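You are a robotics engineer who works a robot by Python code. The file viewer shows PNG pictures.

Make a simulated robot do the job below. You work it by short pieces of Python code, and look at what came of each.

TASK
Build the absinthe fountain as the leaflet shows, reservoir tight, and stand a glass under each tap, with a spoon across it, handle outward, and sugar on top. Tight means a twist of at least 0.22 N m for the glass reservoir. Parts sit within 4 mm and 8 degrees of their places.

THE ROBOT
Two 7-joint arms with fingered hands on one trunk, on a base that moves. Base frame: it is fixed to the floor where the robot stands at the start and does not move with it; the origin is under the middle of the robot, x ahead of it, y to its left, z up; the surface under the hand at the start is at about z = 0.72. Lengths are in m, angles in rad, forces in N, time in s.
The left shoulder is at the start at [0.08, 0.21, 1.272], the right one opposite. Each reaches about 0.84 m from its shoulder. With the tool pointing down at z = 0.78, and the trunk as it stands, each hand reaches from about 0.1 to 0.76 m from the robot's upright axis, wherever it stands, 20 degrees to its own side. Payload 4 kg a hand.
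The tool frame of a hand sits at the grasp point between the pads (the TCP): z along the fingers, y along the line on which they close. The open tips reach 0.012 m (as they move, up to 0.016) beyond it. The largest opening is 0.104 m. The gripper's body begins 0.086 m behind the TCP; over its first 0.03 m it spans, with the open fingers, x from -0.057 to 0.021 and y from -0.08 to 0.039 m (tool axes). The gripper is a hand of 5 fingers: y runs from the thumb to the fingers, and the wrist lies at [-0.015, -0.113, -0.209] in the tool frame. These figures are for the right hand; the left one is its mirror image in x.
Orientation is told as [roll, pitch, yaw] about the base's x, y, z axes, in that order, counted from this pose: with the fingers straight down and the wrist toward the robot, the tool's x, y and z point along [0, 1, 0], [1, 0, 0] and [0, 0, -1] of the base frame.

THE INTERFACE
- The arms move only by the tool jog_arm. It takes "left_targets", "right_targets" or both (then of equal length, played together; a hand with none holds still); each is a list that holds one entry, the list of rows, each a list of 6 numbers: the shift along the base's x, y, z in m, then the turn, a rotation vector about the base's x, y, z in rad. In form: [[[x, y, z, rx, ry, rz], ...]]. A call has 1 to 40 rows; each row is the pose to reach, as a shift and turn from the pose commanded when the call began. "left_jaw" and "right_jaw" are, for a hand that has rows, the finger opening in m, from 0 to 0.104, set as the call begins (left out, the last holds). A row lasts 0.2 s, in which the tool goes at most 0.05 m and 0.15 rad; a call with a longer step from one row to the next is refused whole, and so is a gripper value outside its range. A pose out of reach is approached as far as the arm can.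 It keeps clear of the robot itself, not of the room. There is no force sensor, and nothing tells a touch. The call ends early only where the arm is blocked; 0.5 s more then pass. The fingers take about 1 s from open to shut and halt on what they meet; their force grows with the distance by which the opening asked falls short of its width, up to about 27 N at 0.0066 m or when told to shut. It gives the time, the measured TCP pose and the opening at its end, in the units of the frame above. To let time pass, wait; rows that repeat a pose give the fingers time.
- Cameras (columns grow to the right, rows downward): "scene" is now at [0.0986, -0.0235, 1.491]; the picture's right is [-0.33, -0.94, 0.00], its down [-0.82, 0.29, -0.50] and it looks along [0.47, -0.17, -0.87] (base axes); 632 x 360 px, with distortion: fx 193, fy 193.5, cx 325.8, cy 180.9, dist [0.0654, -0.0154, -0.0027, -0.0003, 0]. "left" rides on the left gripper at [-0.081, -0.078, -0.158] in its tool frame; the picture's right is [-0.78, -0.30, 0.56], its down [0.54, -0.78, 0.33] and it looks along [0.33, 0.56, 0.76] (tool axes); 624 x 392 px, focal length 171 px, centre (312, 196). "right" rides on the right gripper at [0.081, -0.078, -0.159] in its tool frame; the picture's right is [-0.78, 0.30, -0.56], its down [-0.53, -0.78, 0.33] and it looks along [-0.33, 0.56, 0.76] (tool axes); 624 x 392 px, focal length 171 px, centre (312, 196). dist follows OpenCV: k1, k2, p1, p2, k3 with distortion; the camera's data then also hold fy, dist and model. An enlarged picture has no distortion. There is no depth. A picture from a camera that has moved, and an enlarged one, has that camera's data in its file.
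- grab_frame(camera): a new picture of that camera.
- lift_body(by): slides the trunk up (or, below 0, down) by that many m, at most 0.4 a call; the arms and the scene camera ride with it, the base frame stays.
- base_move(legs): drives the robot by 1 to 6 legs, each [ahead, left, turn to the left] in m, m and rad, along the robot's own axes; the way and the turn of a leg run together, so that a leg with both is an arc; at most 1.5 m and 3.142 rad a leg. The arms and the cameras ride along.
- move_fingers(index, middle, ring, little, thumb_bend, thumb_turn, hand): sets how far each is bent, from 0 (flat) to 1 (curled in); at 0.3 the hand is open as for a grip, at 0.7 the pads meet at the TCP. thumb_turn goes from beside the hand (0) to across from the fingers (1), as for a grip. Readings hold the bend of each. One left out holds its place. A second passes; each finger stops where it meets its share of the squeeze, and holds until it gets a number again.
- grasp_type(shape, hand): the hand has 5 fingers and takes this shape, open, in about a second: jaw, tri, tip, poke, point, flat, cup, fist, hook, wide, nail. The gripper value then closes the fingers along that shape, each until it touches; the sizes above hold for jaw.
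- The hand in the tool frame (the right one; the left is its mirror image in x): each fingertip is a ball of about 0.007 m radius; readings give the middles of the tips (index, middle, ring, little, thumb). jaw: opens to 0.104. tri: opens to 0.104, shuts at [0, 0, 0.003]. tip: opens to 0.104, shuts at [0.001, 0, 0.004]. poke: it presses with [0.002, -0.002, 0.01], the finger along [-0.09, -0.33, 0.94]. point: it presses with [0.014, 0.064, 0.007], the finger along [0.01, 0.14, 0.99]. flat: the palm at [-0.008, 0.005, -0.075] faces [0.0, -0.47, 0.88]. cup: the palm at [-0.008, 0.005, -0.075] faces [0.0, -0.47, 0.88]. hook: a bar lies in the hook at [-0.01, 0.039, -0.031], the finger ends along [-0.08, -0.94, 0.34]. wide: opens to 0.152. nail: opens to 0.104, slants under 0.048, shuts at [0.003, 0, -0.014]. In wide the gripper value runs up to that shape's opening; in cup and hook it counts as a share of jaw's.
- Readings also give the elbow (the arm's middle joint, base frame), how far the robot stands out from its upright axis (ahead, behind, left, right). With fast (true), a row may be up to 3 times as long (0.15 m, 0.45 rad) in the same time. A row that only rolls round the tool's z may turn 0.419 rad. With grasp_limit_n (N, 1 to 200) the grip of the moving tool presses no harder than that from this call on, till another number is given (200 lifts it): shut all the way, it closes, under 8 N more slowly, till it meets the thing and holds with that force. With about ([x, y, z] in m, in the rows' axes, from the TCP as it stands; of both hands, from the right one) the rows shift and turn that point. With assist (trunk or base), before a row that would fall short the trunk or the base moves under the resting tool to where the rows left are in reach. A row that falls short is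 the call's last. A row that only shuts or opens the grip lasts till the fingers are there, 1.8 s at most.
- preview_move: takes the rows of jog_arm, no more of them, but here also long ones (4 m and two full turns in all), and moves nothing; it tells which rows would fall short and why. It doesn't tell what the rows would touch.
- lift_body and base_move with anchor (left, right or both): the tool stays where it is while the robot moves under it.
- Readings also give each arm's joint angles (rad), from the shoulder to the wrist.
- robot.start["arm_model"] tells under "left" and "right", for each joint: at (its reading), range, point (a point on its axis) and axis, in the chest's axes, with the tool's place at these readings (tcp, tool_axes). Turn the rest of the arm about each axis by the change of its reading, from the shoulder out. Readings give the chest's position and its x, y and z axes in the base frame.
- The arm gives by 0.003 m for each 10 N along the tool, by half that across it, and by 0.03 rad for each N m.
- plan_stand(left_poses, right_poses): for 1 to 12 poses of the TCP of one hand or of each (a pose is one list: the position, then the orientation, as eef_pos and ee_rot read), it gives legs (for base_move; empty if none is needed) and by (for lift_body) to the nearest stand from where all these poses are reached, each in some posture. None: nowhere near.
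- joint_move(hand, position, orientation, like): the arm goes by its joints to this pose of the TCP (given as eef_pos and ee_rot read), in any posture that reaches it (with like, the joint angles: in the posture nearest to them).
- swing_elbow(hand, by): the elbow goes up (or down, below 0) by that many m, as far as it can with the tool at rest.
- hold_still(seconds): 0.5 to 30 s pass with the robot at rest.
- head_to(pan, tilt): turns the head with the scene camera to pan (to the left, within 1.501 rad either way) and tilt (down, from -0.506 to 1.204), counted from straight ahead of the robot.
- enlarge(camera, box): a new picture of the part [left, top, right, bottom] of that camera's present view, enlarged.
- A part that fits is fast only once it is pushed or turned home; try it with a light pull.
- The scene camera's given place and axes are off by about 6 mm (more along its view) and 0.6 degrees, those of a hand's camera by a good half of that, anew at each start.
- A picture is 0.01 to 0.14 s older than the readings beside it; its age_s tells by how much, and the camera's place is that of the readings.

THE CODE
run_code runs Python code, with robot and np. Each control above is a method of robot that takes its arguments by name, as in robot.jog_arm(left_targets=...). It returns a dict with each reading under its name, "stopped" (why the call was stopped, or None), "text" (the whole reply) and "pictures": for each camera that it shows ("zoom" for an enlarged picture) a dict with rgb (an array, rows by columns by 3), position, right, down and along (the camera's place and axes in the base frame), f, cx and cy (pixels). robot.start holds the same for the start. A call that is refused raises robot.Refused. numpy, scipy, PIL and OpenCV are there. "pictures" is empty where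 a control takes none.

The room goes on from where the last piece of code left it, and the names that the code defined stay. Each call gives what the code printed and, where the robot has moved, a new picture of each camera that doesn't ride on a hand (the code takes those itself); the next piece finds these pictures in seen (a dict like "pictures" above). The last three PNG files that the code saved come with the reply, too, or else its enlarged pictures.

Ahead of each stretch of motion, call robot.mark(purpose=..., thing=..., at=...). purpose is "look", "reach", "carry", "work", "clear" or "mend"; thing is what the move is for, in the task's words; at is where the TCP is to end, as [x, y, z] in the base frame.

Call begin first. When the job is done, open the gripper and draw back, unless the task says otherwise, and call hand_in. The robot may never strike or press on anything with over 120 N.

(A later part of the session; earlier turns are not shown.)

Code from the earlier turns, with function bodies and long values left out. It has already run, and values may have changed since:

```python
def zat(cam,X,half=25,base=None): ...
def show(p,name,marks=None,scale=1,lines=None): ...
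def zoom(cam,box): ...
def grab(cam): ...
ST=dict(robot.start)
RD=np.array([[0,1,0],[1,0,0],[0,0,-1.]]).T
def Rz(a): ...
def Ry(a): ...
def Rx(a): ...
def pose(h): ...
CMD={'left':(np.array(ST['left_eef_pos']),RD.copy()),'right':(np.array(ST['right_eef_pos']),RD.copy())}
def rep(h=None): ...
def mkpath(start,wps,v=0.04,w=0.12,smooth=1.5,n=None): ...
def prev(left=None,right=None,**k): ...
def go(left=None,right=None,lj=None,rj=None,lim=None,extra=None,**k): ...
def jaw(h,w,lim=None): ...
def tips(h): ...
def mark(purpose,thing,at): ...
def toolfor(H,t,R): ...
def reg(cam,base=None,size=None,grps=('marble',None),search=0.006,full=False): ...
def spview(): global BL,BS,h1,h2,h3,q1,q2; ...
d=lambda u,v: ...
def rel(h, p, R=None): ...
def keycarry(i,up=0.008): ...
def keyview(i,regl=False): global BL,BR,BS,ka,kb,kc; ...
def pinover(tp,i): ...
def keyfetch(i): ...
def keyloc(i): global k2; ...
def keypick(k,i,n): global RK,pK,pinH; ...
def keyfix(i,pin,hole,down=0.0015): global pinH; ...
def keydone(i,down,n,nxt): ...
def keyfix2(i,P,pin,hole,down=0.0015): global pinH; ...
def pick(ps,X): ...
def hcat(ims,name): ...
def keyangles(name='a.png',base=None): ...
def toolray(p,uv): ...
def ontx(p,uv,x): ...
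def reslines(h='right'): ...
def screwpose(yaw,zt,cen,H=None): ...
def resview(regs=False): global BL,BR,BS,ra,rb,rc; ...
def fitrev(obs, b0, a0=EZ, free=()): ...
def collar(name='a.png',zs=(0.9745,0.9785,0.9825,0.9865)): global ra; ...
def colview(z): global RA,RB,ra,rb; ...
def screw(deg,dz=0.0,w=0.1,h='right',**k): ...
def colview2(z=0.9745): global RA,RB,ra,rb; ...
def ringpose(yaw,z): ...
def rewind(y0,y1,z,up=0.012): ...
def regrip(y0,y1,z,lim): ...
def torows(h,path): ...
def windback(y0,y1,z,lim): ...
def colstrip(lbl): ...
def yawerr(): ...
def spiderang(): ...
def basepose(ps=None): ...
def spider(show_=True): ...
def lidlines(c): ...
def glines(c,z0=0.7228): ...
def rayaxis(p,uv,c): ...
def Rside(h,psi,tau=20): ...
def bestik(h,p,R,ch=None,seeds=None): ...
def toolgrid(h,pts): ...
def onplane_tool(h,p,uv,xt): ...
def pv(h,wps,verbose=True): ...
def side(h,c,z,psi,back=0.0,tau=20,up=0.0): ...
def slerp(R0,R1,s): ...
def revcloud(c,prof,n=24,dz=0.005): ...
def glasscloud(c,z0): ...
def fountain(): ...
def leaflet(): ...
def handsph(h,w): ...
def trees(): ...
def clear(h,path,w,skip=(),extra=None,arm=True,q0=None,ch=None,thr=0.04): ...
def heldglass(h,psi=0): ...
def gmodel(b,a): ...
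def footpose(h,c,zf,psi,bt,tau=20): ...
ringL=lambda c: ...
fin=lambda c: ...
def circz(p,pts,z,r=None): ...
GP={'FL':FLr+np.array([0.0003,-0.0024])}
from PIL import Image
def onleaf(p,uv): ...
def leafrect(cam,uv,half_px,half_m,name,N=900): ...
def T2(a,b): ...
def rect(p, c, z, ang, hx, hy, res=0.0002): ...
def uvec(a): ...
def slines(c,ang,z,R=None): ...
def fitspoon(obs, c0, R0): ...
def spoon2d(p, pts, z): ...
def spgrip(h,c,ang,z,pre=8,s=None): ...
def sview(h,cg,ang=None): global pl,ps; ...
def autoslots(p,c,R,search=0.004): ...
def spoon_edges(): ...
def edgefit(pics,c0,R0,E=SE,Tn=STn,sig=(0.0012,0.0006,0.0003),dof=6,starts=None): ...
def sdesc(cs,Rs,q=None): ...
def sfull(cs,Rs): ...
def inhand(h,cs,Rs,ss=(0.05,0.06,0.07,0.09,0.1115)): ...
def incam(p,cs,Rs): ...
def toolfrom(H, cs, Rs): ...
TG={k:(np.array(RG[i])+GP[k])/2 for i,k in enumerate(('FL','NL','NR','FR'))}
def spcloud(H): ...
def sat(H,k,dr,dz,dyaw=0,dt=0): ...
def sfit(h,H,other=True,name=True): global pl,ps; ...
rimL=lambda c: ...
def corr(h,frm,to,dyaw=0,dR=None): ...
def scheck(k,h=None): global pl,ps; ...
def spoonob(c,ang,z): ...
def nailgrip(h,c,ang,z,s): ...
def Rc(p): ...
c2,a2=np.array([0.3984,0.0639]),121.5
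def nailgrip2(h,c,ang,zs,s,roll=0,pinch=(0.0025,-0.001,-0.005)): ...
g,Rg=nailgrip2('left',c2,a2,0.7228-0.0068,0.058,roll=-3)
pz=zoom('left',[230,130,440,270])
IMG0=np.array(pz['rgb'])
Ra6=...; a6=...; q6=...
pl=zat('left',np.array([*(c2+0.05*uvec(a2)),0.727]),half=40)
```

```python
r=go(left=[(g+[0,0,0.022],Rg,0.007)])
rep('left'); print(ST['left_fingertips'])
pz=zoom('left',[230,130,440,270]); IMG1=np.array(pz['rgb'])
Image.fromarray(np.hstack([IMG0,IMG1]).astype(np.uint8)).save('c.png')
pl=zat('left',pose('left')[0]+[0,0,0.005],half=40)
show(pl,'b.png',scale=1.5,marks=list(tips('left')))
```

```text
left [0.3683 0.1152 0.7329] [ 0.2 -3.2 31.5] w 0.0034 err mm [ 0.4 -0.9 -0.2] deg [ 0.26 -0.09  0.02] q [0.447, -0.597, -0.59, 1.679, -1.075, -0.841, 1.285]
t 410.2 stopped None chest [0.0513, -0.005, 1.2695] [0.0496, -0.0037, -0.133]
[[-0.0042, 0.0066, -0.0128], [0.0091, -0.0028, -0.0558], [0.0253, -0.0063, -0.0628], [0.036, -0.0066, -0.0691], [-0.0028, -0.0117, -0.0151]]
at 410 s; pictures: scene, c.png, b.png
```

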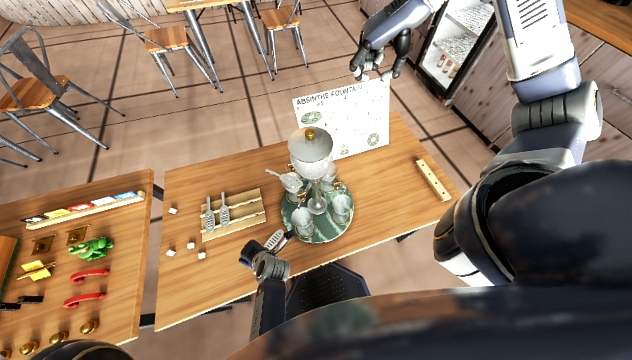

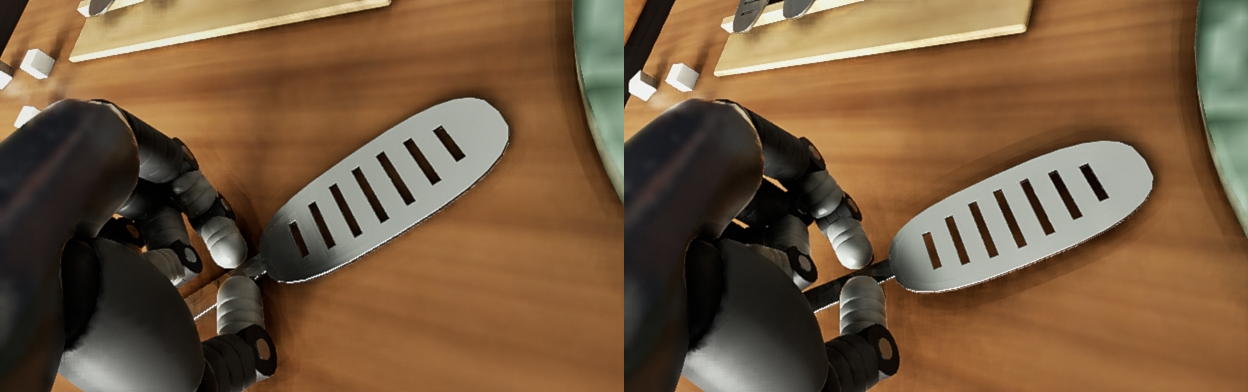

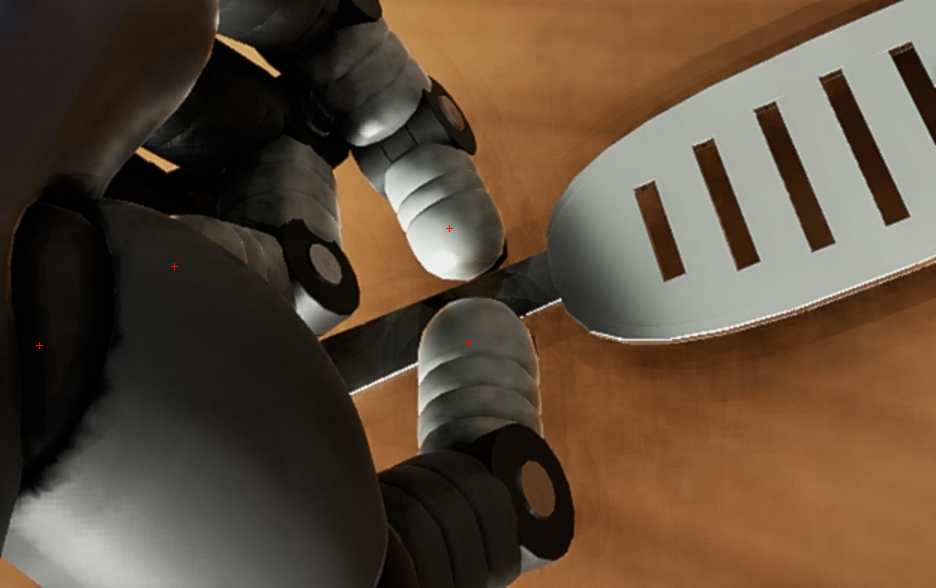

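```python
def fitclick(p,pts,c0,R0):
    return fitspoon([(p,uv,(*m,0)) for uv,m in pts],c0,R0)
# pixels read from the right half of the last picture (scale 1) -> 1.5x
q15=lambda u,v:((u-624+0.5)*1.5-0.5,(v+0.5)*1.5-0.5)
pts=[(q15(927,233),(0.03,-0.0074)),(q15(938,268),(0.03,0.0074)),(q15(1000,189),(0,-0.0118)),(q15(1022,247),(0,0.0118)),(q15(1085,165),(-0.03,-0.0074)),(q15(1104,199),(-0.03,0.0074))]
a,Ra=fitclick(pz,pts,np.array([0.39,0.06,0.735]),Rz(112))
a6,Ra6,q6=edgefit([pz],a,Ra); sdesc(a6,Ra6,q6); inhand('left',a6,Ra6)
ps=zat('scene',a6,half=20)
b6,Rb6,q6=edgefit([pz,ps],a6,Ra6); sdesc(b6,Rb6,q6); inhand('left',b6,Rb6); print(b6+Rb6@np.array([-0.047,0,0]))
show(pz,'b.png',scale=1.5,lines=sfull(a6,Ra6)); show(ps,'a.png',scale=1.5,lines=sfull(b6,Rb6))
```

```text
spoon [0.3927 0.0598 0.7303] yaw 116.4 handle-up 6.8 roll 1.0 res 0.69 mm
spoon [0.3925 0.0598 0.731 ] yaw 117.8 handle-up 9.5 roll -3.5 score 0.90
0.050:[-10.5, -4.8, -5.9]; 0.060:[-0.7, -4.1, -7.5]; 0.070:[9.1, -3.3, -9.1]; 0.090:[28.8, -1.9, -12.2]; 0.112:[50.0, -0.3, -15.6]
spoon [0.3938 0.0611 0.7284] yaw 117.7 handle-up 8.9 roll -3.7 score 0.77
0.050:[-10.1, -3.1, -2.7]; 0.060:[-0.2, -2.4, -4.2]; 0.070:[9.7, -1.6, -5.6]; 0.090:[29.4, -0.2, -8.6]; 0.112:[50.6, 1.4, -11.7]
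[0.4154 0.02   0.7211]
at 410 s; pictures: b.png, a.png
```

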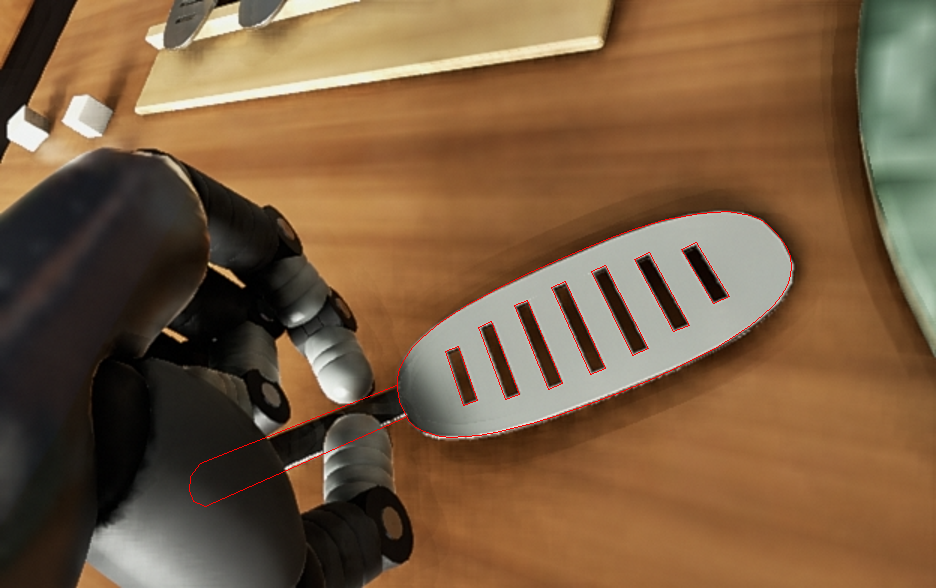

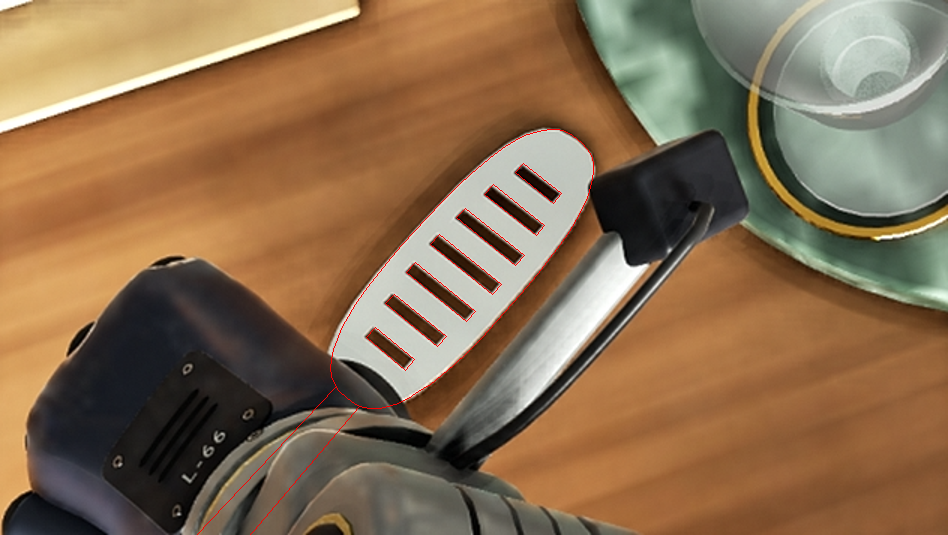

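```python
U_,V_=uvec(-7.8),uvec(82.2)
def uv2(u,v): return u*U_+v*V_
pt,Rt=pose('left')
PIN=np.array([-0.0035,-0.003,-0.0065])
p0,R0=CMD['left']
pin0=p0+R0@PIN; tip0=np.array([0.4148,0.0195]); L0=np.linalg.norm(pin0[:2]-tip0); h0=np.degrees(np.arctan2(*(pin0[:2]-tip0)[::-1])); print(pin0,L0,h0)
tipT=uv2(0.428,0.160)
hp=np.degrees(np.arctan2(*(tipT-tip0)[::-1])); print(hp)
def trail(tip,hd,z,L=0.1025):
    R=Rz(hd-h0)@R0
    return (np.array([*(tip+L*uvec(hd)),z])-R@PIN,R)
w=[trail(tip0,h,0.741+0.003*k,0.1035) for k,h in enumerate(np.linspace(h0,hp+8,3)[1:])]
w+=[trail(tip0+(tipT-tip0)*0.25,hp+2,0.746),trail(tip0+(tipT-tip0)*0.8,hp-3,0.747)]
w+=[trail(tipT,h,0.747) for h in np.linspace(hp-14,-7.8,5)]
path=mkpath(CMD['left'],w,v=0.018,w=0.09)
_=clear('left',path,0.03,thr=0.06)
_=prev(left=w,v=0.018,w=0.09)
```

```text
[0.3668 0.1114 0.7394] 0.10367235217478625 117.55093599246688
69.06966311959656
left 28 rows: {'fountain': (56, 'cam', 0), 'gC': (22, 'cam', 0), 'table': (-2, 'thumb', 0)}
28 rows: every row is in reach
left fingertips at the last pose, as now bent (base frame): [[0.546, 0.077, 0.755], [0.56, 0.088, 0.797], [0.576, 0.09, 0.804], [0.588, 0.091, 0.81], [0.55, 0.096, 0.756]]
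at 410 s; pictures: scene
```

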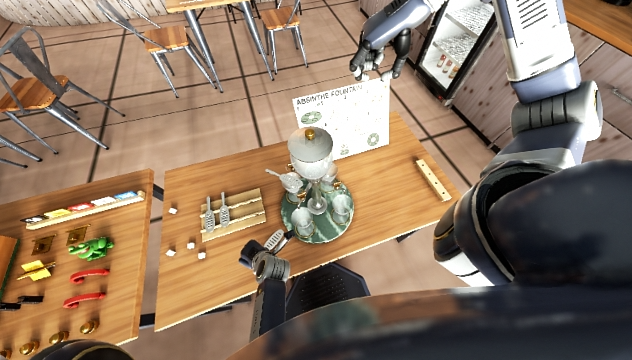

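```python
mark('mend','spoon',list(w[-1][0]))
r=go(left=w[:5],v=0.018,w=0.09)
rep('left'); print(ST['left_fingertips'])
pz=zoom('left',[230,130,440,270]); IMG2=np.array(pz['rgb'])
Image.fromarray(np.hstack([IMG1,IMG2]).astype(np.uint8)).save('c.png')
ps=zat('scene',np.array([0.47,0.14,0.73]),half=35); show(ps,'a.png',scale=1.5)
```

```text
left [0.51   0.1856 0.7433] [ -0.3  -3.  -30.9] w 0.003 err mm [ 0.9 -0.2  2.6] deg [-0.28  0.19  0.02] q [-0.29, -0.079, 0.642, 1.484, 0.623, -0.962, -0.983]
t 413.8 stopped None chest [0.0521, -0.0041, 1.2688] [0.0496, -0.0037, -0.133]
[[-0.0042, 0.0066, -0.0128], [0.0083, -0.0022, -0.0572], [0.0251, -0.006, -0.065], [0.0371, -0.0059, -0.0687], [-0.0028, -0.0117, -0.0151]]
at 414 s; pictures: scene, c.png, a.png
```

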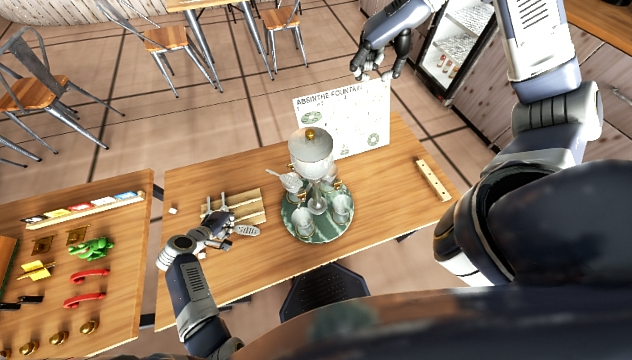

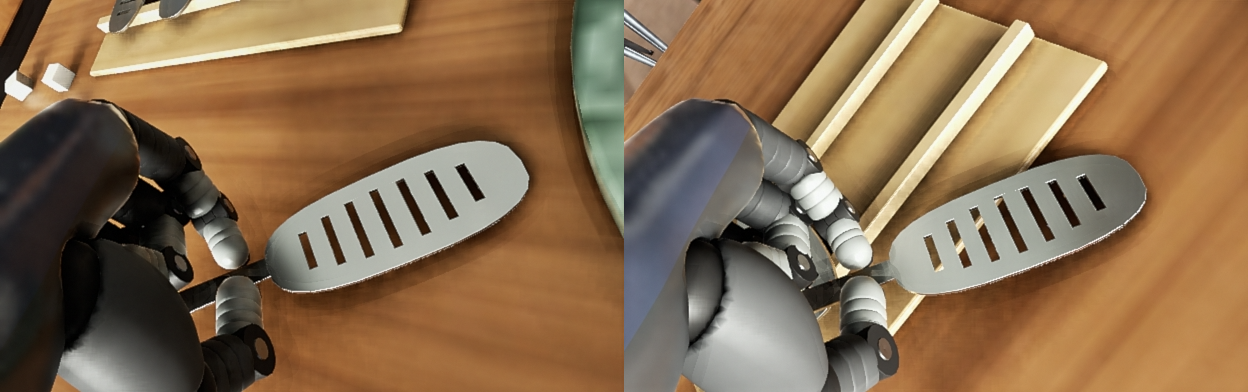

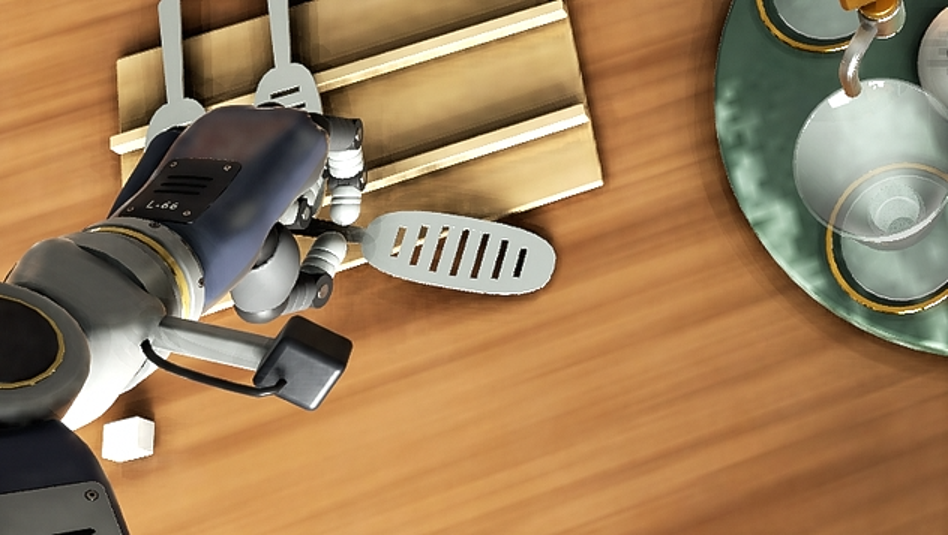

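```python
pt,Rt=pose('left')
pts=[(q15(928,235),(0.03,-0.0074)),(q15(939,271),(0.03,0.0074)),(q15(1000,197),(0,-0.0118)),(q15(1021,253),(0,0.0118)),(q15(1082,176),(-0.03,-0.0074)),(q15(1100,209),(-0.03,0.0074))]
a,Ra=fitclick(pz,pts,np.array([0.475,0.135,0.735]),Rz(55))
a6,Ra6,q6=edgefit([pz],a,Ra); sdesc(a6,Ra6,q6); inhand('left',a6,Ra6); print(a6+Ra6@np.array([-0.047,0,0]))
ps=zat('scene',a6,half=20)
b6,Rb6,q6=edgefit([pz,ps],a6,Ra6); sdesc(b6,Rb6,q6); inhand('left',b6,Rb6); print(b6+Rb6@np.array([-0.047,0,0]),tipT)
```

```text
spoon [0.474  0.1401 0.7344] yaw 53.6 handle-up 10.0 roll -0.4 res 0.72 mm
spoon [0.4731 0.14   0.736 ] yaw 56.5 handle-up 15.8 roll -3.7 score 0.84
0.050:[-9.9, -5.7, -5.9]; 0.060:[-0.3, -5.1, -8.7]; 0.070:[9.3, -4.6, -11.4]; 0.090:[28.5, -3.4, -16.9]; 0.112:[49.1, -2.2, -22.9]
[0.4481 0.1023 0.7232]
spoon [0.4741 0.1395 0.7365] yaw 56.3 handle-up 15.0 roll 2.9 score 0.67
0.050:[-9.6, -4.4, -5.7]; 0.060:[0.0, -3.8, -8.3]; 0.070:[9.6, -3.2, -10.9]; 0.090:[28.9, -2.0, -16.2]; 0.112:[49.6, -0.7, -21.8]
[0.4489 0.1017 0.7243] [0.4458 0.1004]
at 414 s; pictures: 1405_zoom.png
```

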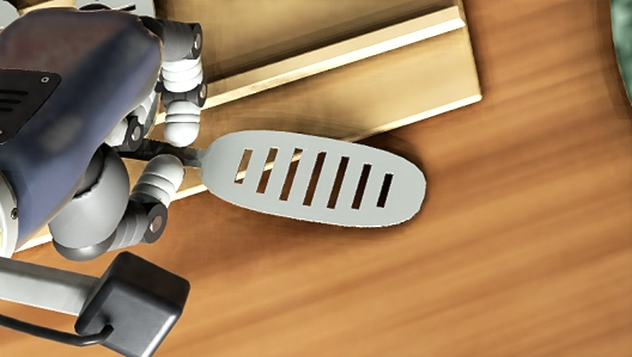

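```python
tipT=np.array([0.4475,0.1015])
w=[trail(tipT,h,0.7455,0.1025) for h in np.linspace(42,-7.8,4)]+[trail(tipT,-7.8,0.7405,0.1035)+(0.003,)]
r=go(left=w,v=0.018,w=0.09)
rep('left'); print(ST['left_fingertips'])
pt,Rt=pose('left')
pz=zoom('left',[230,130,440,270])
c0=np.array([*(tipT+0.0463*uvec(-8)),0.7322])
a6,Ra6,q6=edgefit([pz],c0,Rz(-8)@Ry(-10),starts=[(0,0,0,0,0,0),(0,3,0,0,0,-3),(0,-3,0,0,0,3),(2,0,0,0,0,0),(-2,0,0,0,0,0)]); sdesc(a6,Ra6,q6); inhand('left',a6,Ra6); print(a6+Ra6@np.array([-0.047,0,0]))
show(pz,'b.png',scale=1.5,lines=sfull(a6,Ra6))
ps=zat('scene',a6+[0.02,0,0],half=24); show(ps,'a.png',scale=1.5,lines=sfull(a6,Ra6))
```

```text
left [0.5534 0.084  0.7342] [ -0.1  -3.  -93.8] w 0.003 err mm [0.1 0.1 0. ] deg [0.02 0.06 0.05] q [-0.077, 0.51, 0.492, 0.84, 0.44, -1.504, -1.913]
t 417.3 stopped None chest [0.0533, -0.0054, 1.2688] [0.0496, -0.0037, -0.133]
[[-0.0042, 0.0066, -0.0128], [0.0083, -0.0022, -0.0572], [0.0251, -0.006, -0.065], [0.0371, -0.0059, -0.0687], [-0.0028, -0.0117, -0.0151]]
spoon [0.4954 0.0942 0.7334] yaw -7.2 handle-up 10.2 roll -3.0 score 0.83
0.050:[-9.3, -3.0, -7.6]; 0.060:[0.5, -2.3, -9.4]; 0.070:[10.4, -1.6, -11.1]; 0.090:[30.0, -0.2, -14.6]; 0.112:[51.1, 1.2, -18.4]
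[0.4496 0.1    0.7251]
at 417 s; pictures: scene, b.png, a.png
```

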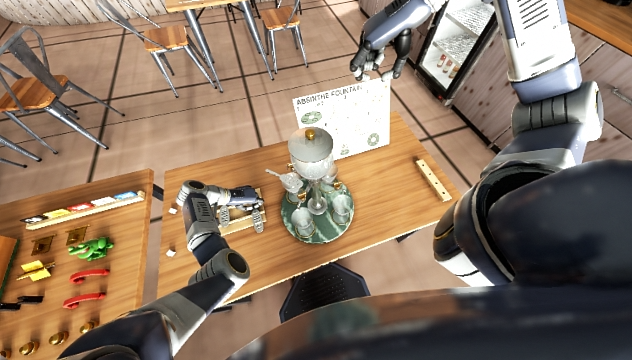

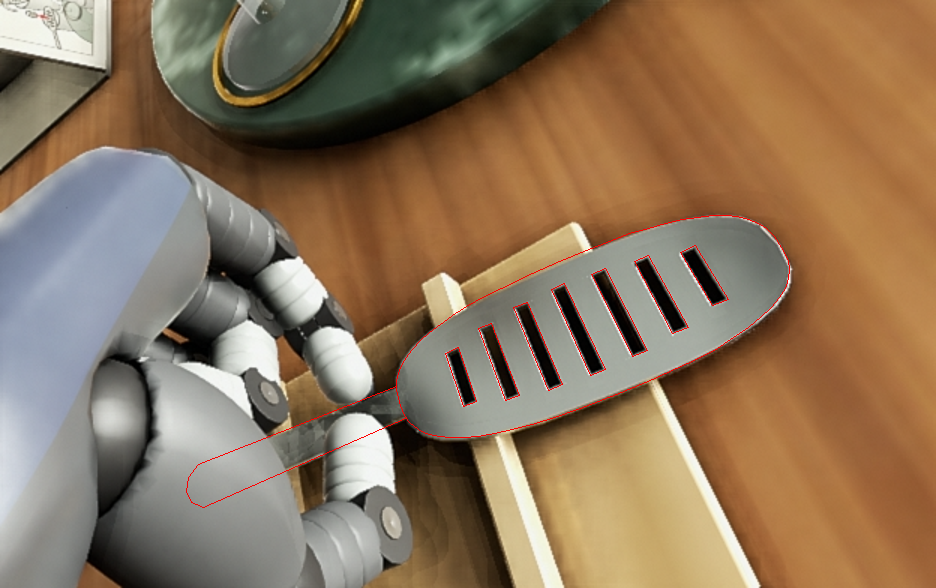

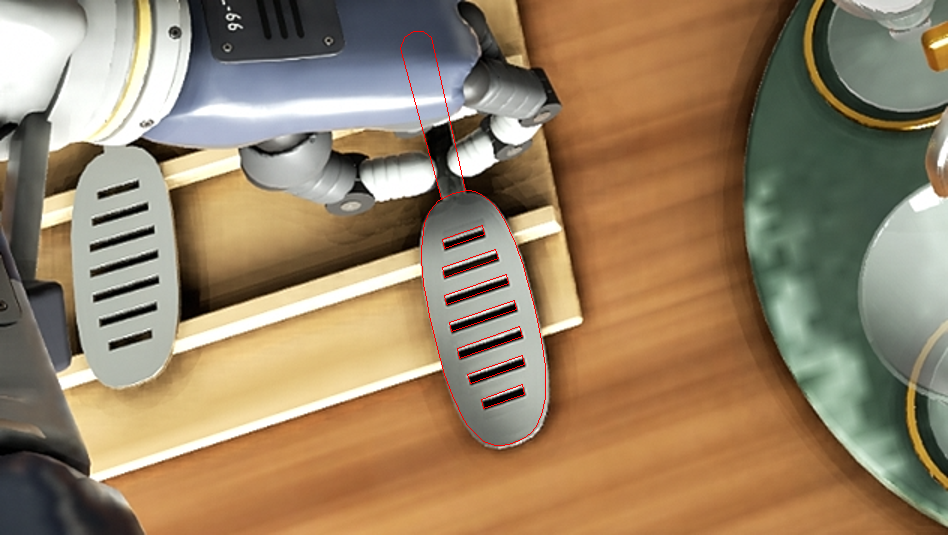

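```python
b6,Rb6,q6=edgefit([pz,ps],a6,Ra6); sdesc(b6,Rb6,q6)
cs=np.array([0.4955,0.0942,0.7327]); Rs=Rz(-7.2)@Ry(-10.0)
def cradlepose(h,cs,Rs,s=0.060,zt=-0.0215,yaw=5,roll=-3,pitch=0):
    # tool pose that puts the spoon's mid-plane point s at the given tool height
    if h=='left': R=Rs@Rz(-90+yaw)@RD@Rx(roll)@Ry(pitch); off=np.array([-0.003,-0.001,zt])
    else: R=Rs@Rz(90-yaw)@RD@Rx(roll)@Ry(-pitch); off=np.array([0.003,-0.001,zt])
    return (cs+Rs@np.array([s,0,-0.0007])-R@off,R)
g,Rg=cradlepose('left',cs,Rs); print(g,np.round(Rg,2))
r=jaw('left',0.026)
r=go(left=[(g,Rg,0.004)],w=0.06)
rep('left'); print(ST['left_fingertips'],tips('left')[[0,4]])
pz=zoom('left',[230,130,440,270])
a6,Ra6,q6=edgefit([pz],cs,Rs); sdesc(a6,Ra6,q6); inhand('left',a6,Ra6)
pl=zat('left',cs+Rs@np.array([0.06,0,0]),half=40); show(pl,'b.png',scale=1.5)
ps=zat('scene',cs+Rs@np.array([0.05,0,0]),half=14); show(ps,'a.png',scale=1.5)
```

```text
spoon [0.4953 0.094  0.7329] yaw -6.6 handle-up 11.7 roll -2.2 score 0.77
[0.5608 0.0841 0.7219] [[ 0.98 -0.05  0.17]
 [-0.04 -1.   -0.07]
 [ 0.17  0.07 -0.98]]
left [0.5614 0.0842 0.7208] [  9.8  -3.8 -92.7] w 0.0251 err mm [ 0.6  0.1 -1.1] deg [0.05 0.18 0.08] q [-0.117, 0.407, 0.52, 0.93, 0.543, -1.372, -2.03]
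t 420.4 stopped None chest [0.0532, -0.0055, 1.2688] [0.0496, -0.0037, -0.133]
[[-0.0017, 0.0193, -0.0132], [0.0092, -0.0042, -0.0466], [0.0248, -0.007, -0.0551], [0.0356, -0.0078, -0.0623], [-0.002, -0.0216, -0.0145]] [[0.5566 0.066  0.7348]
 [0.558  0.1069 0.7333]]
spoon [0.4942 0.0949 0.7314] yaw -7.2 handle-up 10.2 roll -1.8 score 0.81
0.050:[-15.0, -2.3, -21.9]; 0.060:[-5.0, -1.4, -21.9]; 0.070:[4.9, -0.5, -22.0]; 0.090:[24.9, 1.3, -22.0]; 0.112:[46.3, 3.2, -22.1]
at 420 s; pictures: scene, b.png, a.png
```

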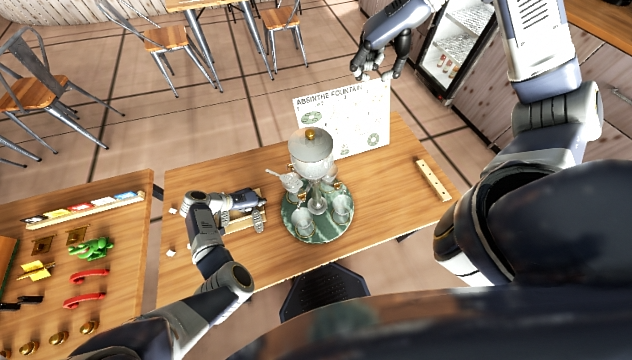

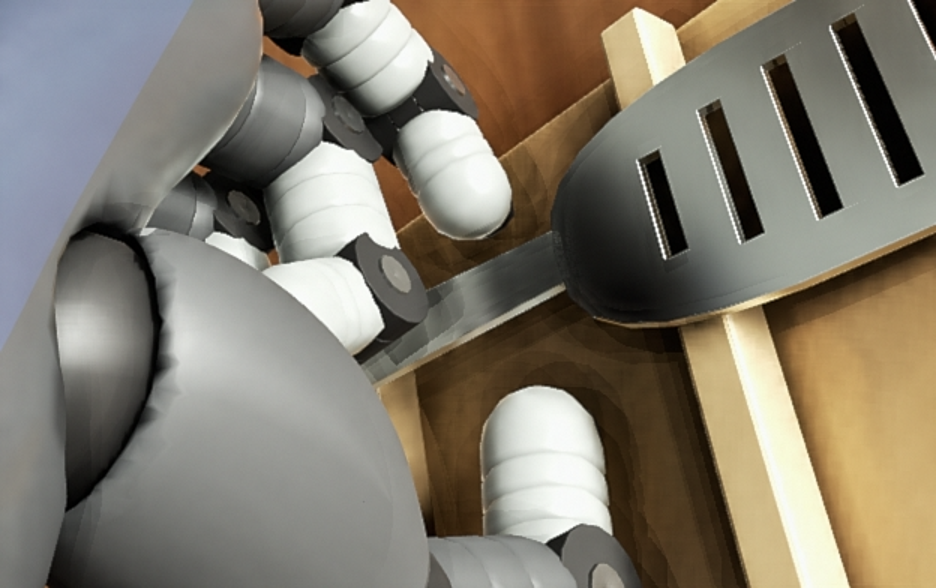

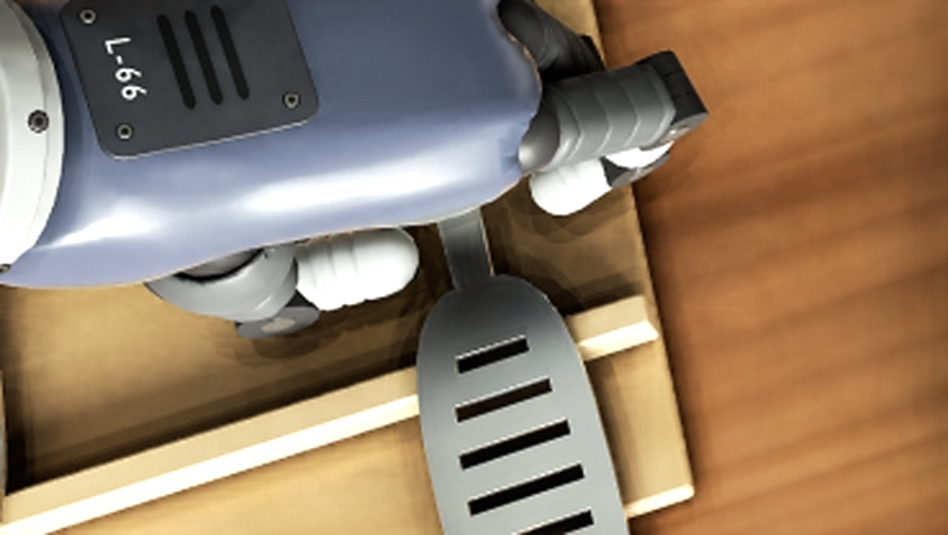

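```python
r=jaw('left',0.002,lim=4)
rep('left'); print(ST['left_fingertips'])
pz=zoom('left',[230,130,440,270]); IMG0=np.array(pz['rgb'])
a6,Ra6,q6=edgefit([pz],a6,Ra6); sdesc(a6,Ra6,q6); inhand('left',a6,Ra6)
pl=zat('left',cs+Rs@np.array([0.06,0,0]),half=40); show(pl,'b.png',scale=1.5)
ps=zat('scene',cs+Rs@np.array([0.05,0,0]),half=14); show(ps,'a.png',scale=1.5)
```

```text
left [0.5612 0.0842 0.7208] [  9.9  -3.8 -92.7] w 0.0 err mm [ 0.4  0.1 -1.1] deg [0.05 0.13 0.08] q [-0.117, 0.405, 0.522, 0.93, 0.545, -1.372, -2.032]
t 422.1 stopped None chest [0.0531, -0.0054, 1.2688] [0.0496, -0.0037, -0.133]
[[-0.004, 0.0047, -0.0132], [0.0092, -0.0042, -0.0466], [0.0248, -0.007, -0.0551], [0.0356, -0.0078, -0.0623], [-0.0019, -0.0074, -0.0139]]
spoon [0.4939 0.0941 0.7317] yaw -8.5 handle-up 10.3 roll -2.7 score 0.81
0.050:[-15.0, -0.4, -22.1]; 0.060:[-5.1, 0.7, -22.1]; 0.070:[4.9, 1.8, -22.1]; 0.090:[24.7, 4.1, -22.1]; 0.112:[46.1, 6.4, -22.1]
at 422 s; pictures: scene, b.png, a.png
```

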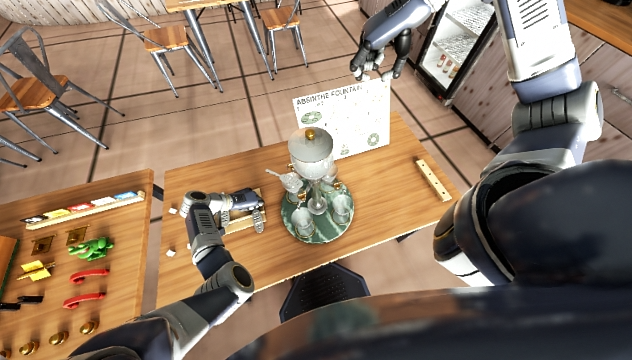

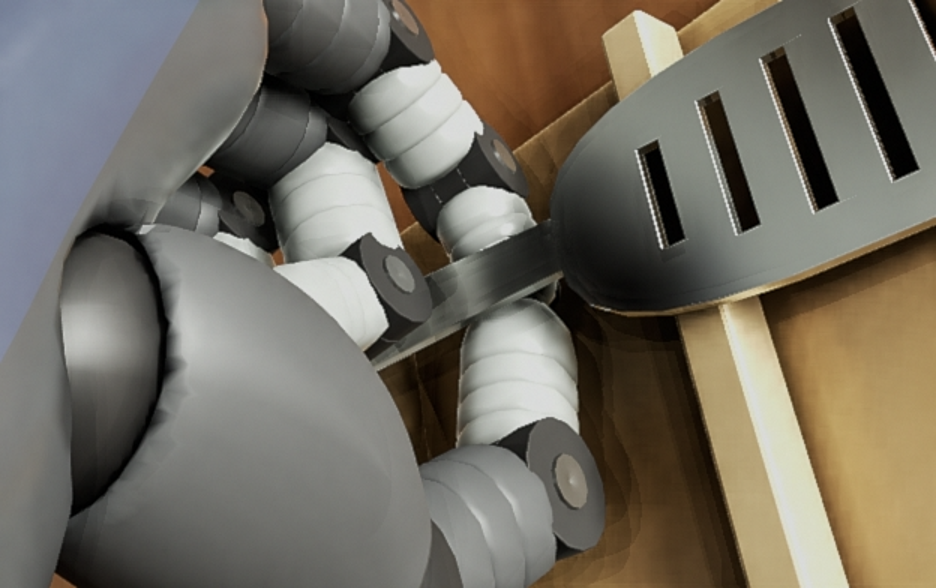

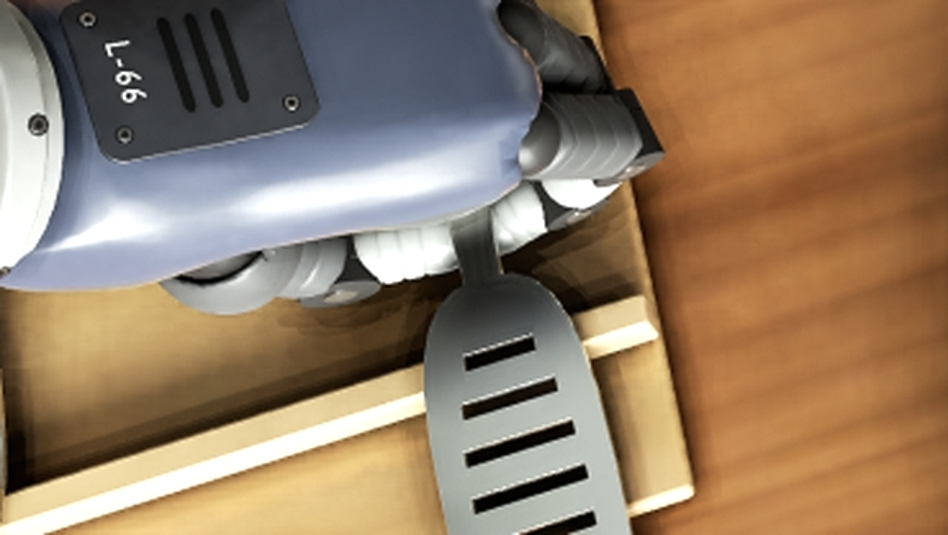

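```python
CP=np.array([-0.003,-0.001,-0.022])
p0,R0=CMD['left']; cp0=p0+R0@CP
R1=Rz(-92.5)@RD@Rx(-3)
mark('carry','spoon',[*(TG['NL']+0.065*uvec(127.2)),0.842])
r=go(left=[(cp0+[0,0,0.028]-R1@CP,R1,0.006)],w=0.04)
rep('left'); print(ST['left_fingertips'])
pz=zoom('left',[230,130,440,270]); IMG1=np.array(pz['rgb'])
Image.fromarray(np.hstack([IMG0,IMG1]).astype(np.uint8)).save('c.png')
pl=zat('left',pose('left')[0]+[0,0,0.022],half=40); show(pl,'b.png',scale=1.5)
```

```text
left [0.5571 0.0835 0.7488] [ -0.2  -2.9 -92.5] w 0.0 err mm [ 0.  -1.  -0.2] deg [0.14 0.17 0.02] q [-0.105, 0.511, 0.525, 0.897, 0.424, -1.539, -1.871]
t 423.9 stopped None chest [0.0534, -0.0055, 1.2687] [0.0496, -0.0037, -0.133]
[[-0.0043, 0.0036, -0.0146], [0.0075, -0.0043, -0.0548], [0.0248, -0.0063, -0.0623], [0.0371, -0.0076, -0.0682], [-0.0025, -0.0062, -0.0148]]
at 424 s; pictures: scene, c.png, b.png
```

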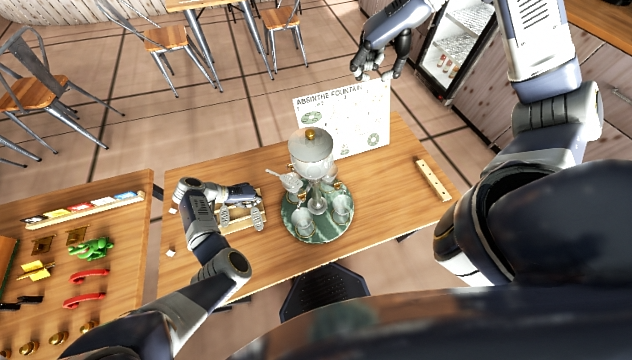

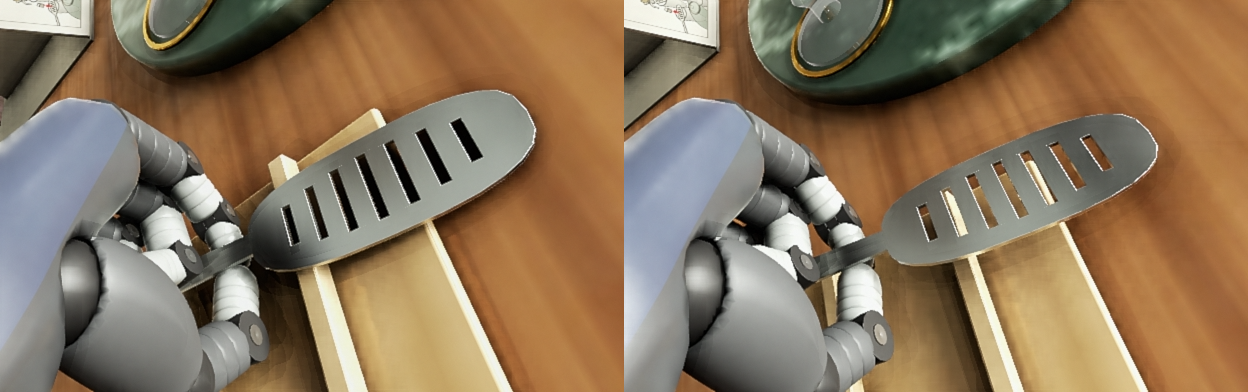

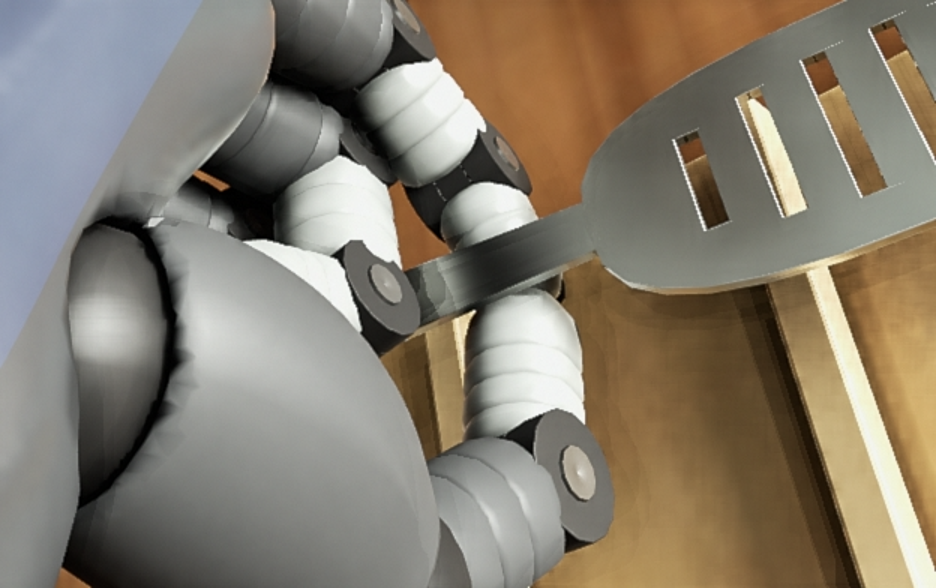

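```python
pts=[(q15(922,205),(0.03,-0.0074)),(q15(933,240),(0.03,0.0074)),(q15(997,161),(0,-0.0118)),(q15(1024,216),(0,0.0118)),(q15(1087,135),(-0.03,-0.0074)),(q15(1108,168),(-0.03,0.0074))]
a,Ra=fitclick(pz,pts,np.array([0.495,0.094,0.75]),Rz(-8)@Ry(-18))
a6,Ra6,q6=edgefit([pz],a,Ra); sdesc(a6,Ra6,q6); inhand('left',a6,Ra6); print(a6+Ra6@np.array([-0.047,0,0]))
ps=zat('scene',a6+[0.02,0,0.005],half=22)
b6,Rb6,q6=edgefit([pz,ps],a6,Ra6); sdesc(b6,Rb6,q6); inhand('left',b6,Rb6); print(b6+Rb6@np.array([-0.047,0,0]))
show(pz,'b.png',scale=1.5,lines=sfull(a6,Ra6)); show(ps,'a.png',scale=1.5,lines=sfull(b6,Rb6))
```

```text
spoon [0.4912 0.089  0.7591] yaw -5.8 handle-up 12.2 roll 1.5 res 0.35 mm
spoon [0.4917 0.089  0.7591] yaw -5.3 handle-up 13.8 roll 1.2 score 0.69
0.050:[-17.0, 0.8, -21.5]; 0.060:[-7.3, 1.4, -23.9]; 0.070:[2.4, 2.0, -26.3]; 0.090:[21.8, 3.2, -31.1]; 0.112:[42.6, 4.5, -36.2]
[0.4462 0.0933 0.7479]
spoon [0.4912 0.0892 0.7592] yaw -4.9 handle-up 14.1 roll 2.8 score 0.75
0.050:[-17.5, 0.3, -21.9]; 0.060:[-7.8, 0.9, -24.3]; 0.070:[1.8, 1.4, -26.8]; 0.090:[21.2, 2.5, -31.6]; 0.112:[42.0, 3.6, -36.9]
[0.4458 0.0931 0.7478]
at 424 s; pictures: b.png, a.png
```

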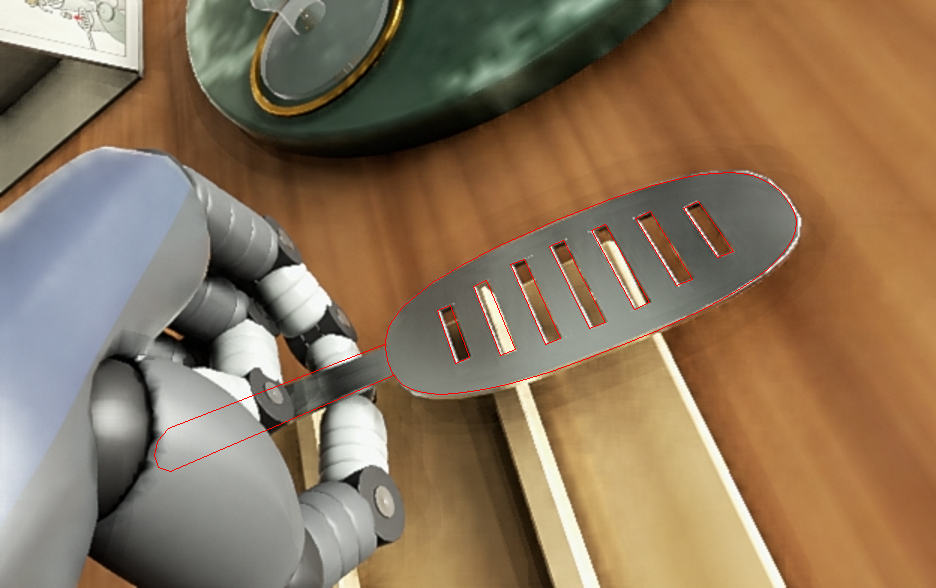

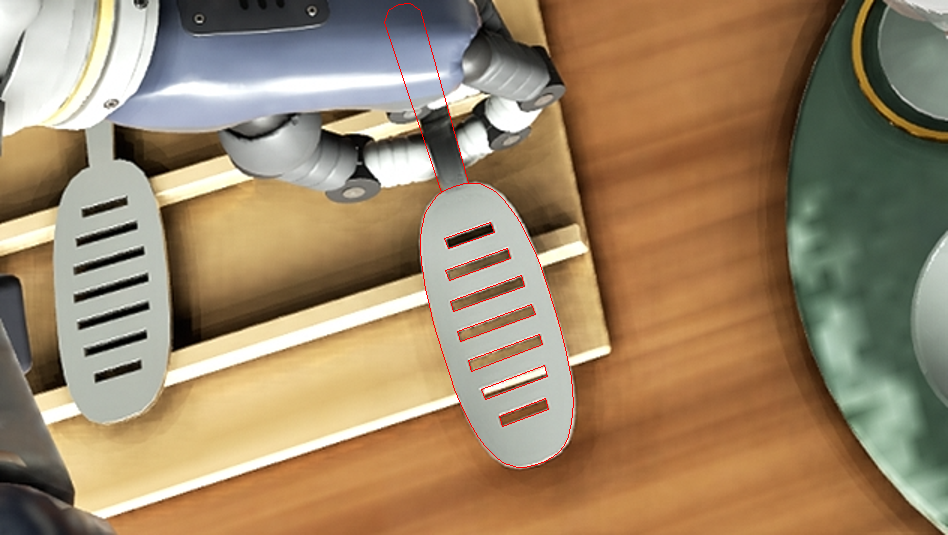

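```python
pt,Rt=pose('left')
H2=(Rt.T@(np.array([0.4914,0.0891,0.7592])-pt),Rt.T@(Rz(-5.1)@Ry(-14)@Rx(2)))
print(H2[0])
w=[toolfrom(H2,[0.488,0.092,0.772],Rz(5))+(0.012,),toolfrom(H2,[0.44,0.09,0.775],Rz(55))+(0.02,)]
w2=[toolfrom(H2,[0.385,0.06,0.85],Rz(95))+(0.022,),sat(H2,'NL',0.07,0.026,-10,-0.02)+(0.02,),sat(H2,'NL',0.02,0.022)+(0.018,),sat(H2,'NL',0.0,0.016)+(0.012,),sat(H2,'NL',0,0.007)+(0.006,)]
q=clear('left',mkpath(CMD['left'],w,w=0.08),0.004,extra=spcloud(H2),thr=0.06)
q=clear('left',mkpath(w[-1][:2],w2,w=0.08),0.004,extra=spcloud(H2),thr=0.06,q0=q); print(np.round(q,2))
_=pv('left',w+w2+[sat(H2,'NL',0,-0.002)])
```

```text
[-0.0659 -0.0022 -0.0103]
left 17 rows: {'marble': (59, 'held', 16), 'table': (11, 'tip', 4)}
left 22 rows: {'fountain': (40, 'held', 20), 'marble': (59, 'held', 0), 'gC': (8, 'held', 21), 'table': (16, 'tip', 0)}
[ 0.41 -0.6  -1.14  1.82 -1.26 -1.31  1.69]
left hand would fall short: row 4 (row 4: the arm would meet the robot's body; short by 0.041 m and 0.157 rad; another posture of the arm reaches the last pose; with assist the robot looks for a place from which the rows are in reach)
left fingertips at the last pose, as now bent (base frame): [[0.344, -0.012, 0.851], [0.321, -0.003, 0.887], [0.308, 0.01, 0.89], [0.298, 0.019, 0.893], [0.334, -0.018, 0.851]]
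at 424 s; pictures: scene
```

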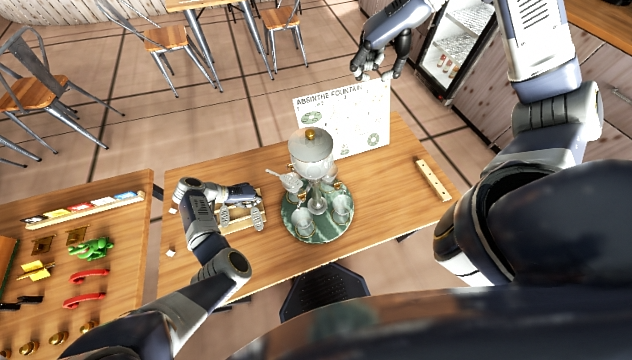

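```python
w=[toolfrom(H2,[0.488,0.092,0.776],Rz(5))+(0.012,),toolfrom(H2,[0.43,0.09,0.785],Rz(60))+(0.02,)]
_=prev(left=w,w=0.08)
r=go(left=w,w=0.08)
rep('left'); print(ST['left_fingertips'],ST['left_elbow'])
pz=zoom('left',[230,130,440,270]); IMG2=np.array(pz['rgb'])
Image.fromarray(np.hstack([IMG1,IMG2]).astype(np.uint8)).save('c.png')
pt,Rt=pose('left')
a6,Ra6,q6=edgefit([pz],pt+Rt@H2[0],Rt@H2[1]); sdesc(a6,Ra6,q6); inhand('left',a6,Ra6)
```

```text
18 rows: every row is in reach
left fingertips at the last pose, as now bent (base frame): [[0.464, 0.141, 0.774], [0.464, 0.165, 0.81], [0.47, 0.183, 0.813], [0.475, 0.195, 0.816], [0.455, 0.148, 0.774]]
left [0.4625 0.1423 0.7575] [-14.4  -4.  -26.6] w 0.0 err mm [ 1.2 -0.6 -1.5] deg [-0.06  0.24  0.1 ] q [-0.323, -0.218, 0.592, 1.585, 0.815, -1.0, -0.791]
t 428.0 stopped None chest [0.0522, -0.004, 1.2686] [0.0496, -0.0037, -0.133]
[[-0.0043, 0.0036, -0.0146], [0.0075, -0.0043, -0.0548], [0.0248, -0.0063, -0.0623], [0.0371, -0.0076, -0.0682], [-0.0025, -0.0062, -0.0148]] [0.0803, 0.2198, 0.9773]
spoon [0.4337 0.0887 0.7833] yaw 61.7 handle-up -0.2 roll -0.4 score 0.81
0.050:[-16.7, 1.5, -21.4]; 0.060:[-7.1, 1.8, -23.9]; 0.070:[2.6, 2.1, -26.3]; 0.090:[22.0, 2.7, -31.2]; 0.112:[42.9, 3.3, -36.5]
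at 428 s; pictures: scene, c.png
```

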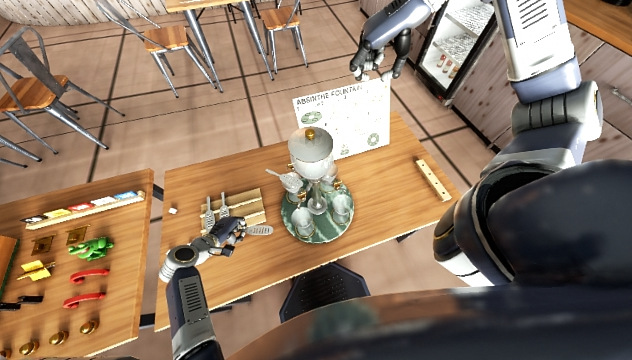

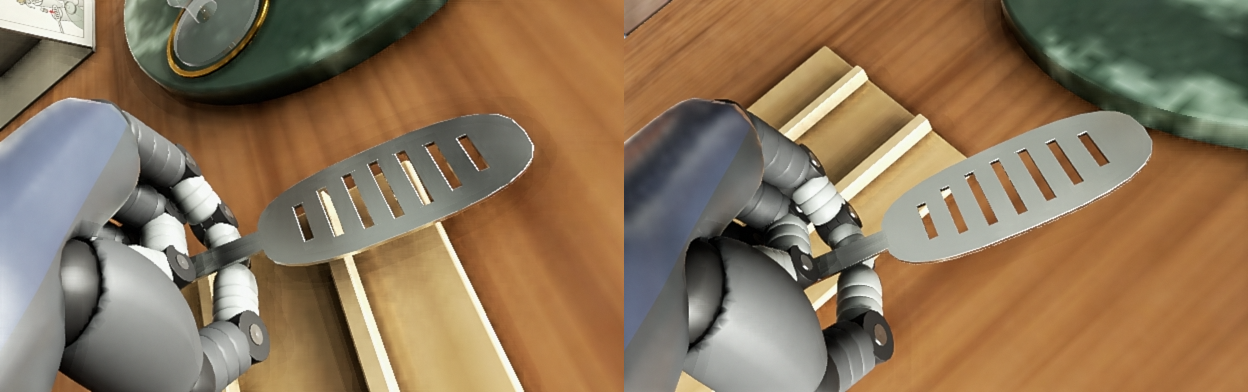

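```python
import inspect
print(H2)
print(TG,GP)
p=grab('scene'); show(p,'a.png')
```

```text
(array([-0.0659, -0.0022, -0.0103]), array([[ 0.9686,  0.0371, -0.246 ],
       [ 0.0565, -0.9958,  0.0722],
       [-0.2423, -0.0838, -0.9666]]))
{'FL': array([ 0.5248, -0.0844]), 'NL': array([ 0.3776, -0.0632]), 'NR': array([ 0.3571, -0.2098]), 'FR': array([ 0.5044, -0.2303])} {'FL': array([ 0.525 , -0.0856]), 'NL': array([ 0.3775, -0.0635]), 'FR': array([ 0.5046, -0.2306]), 'NR': array([ 0.3567, -0.2098])}
at 428 s; pictures: a.png
```

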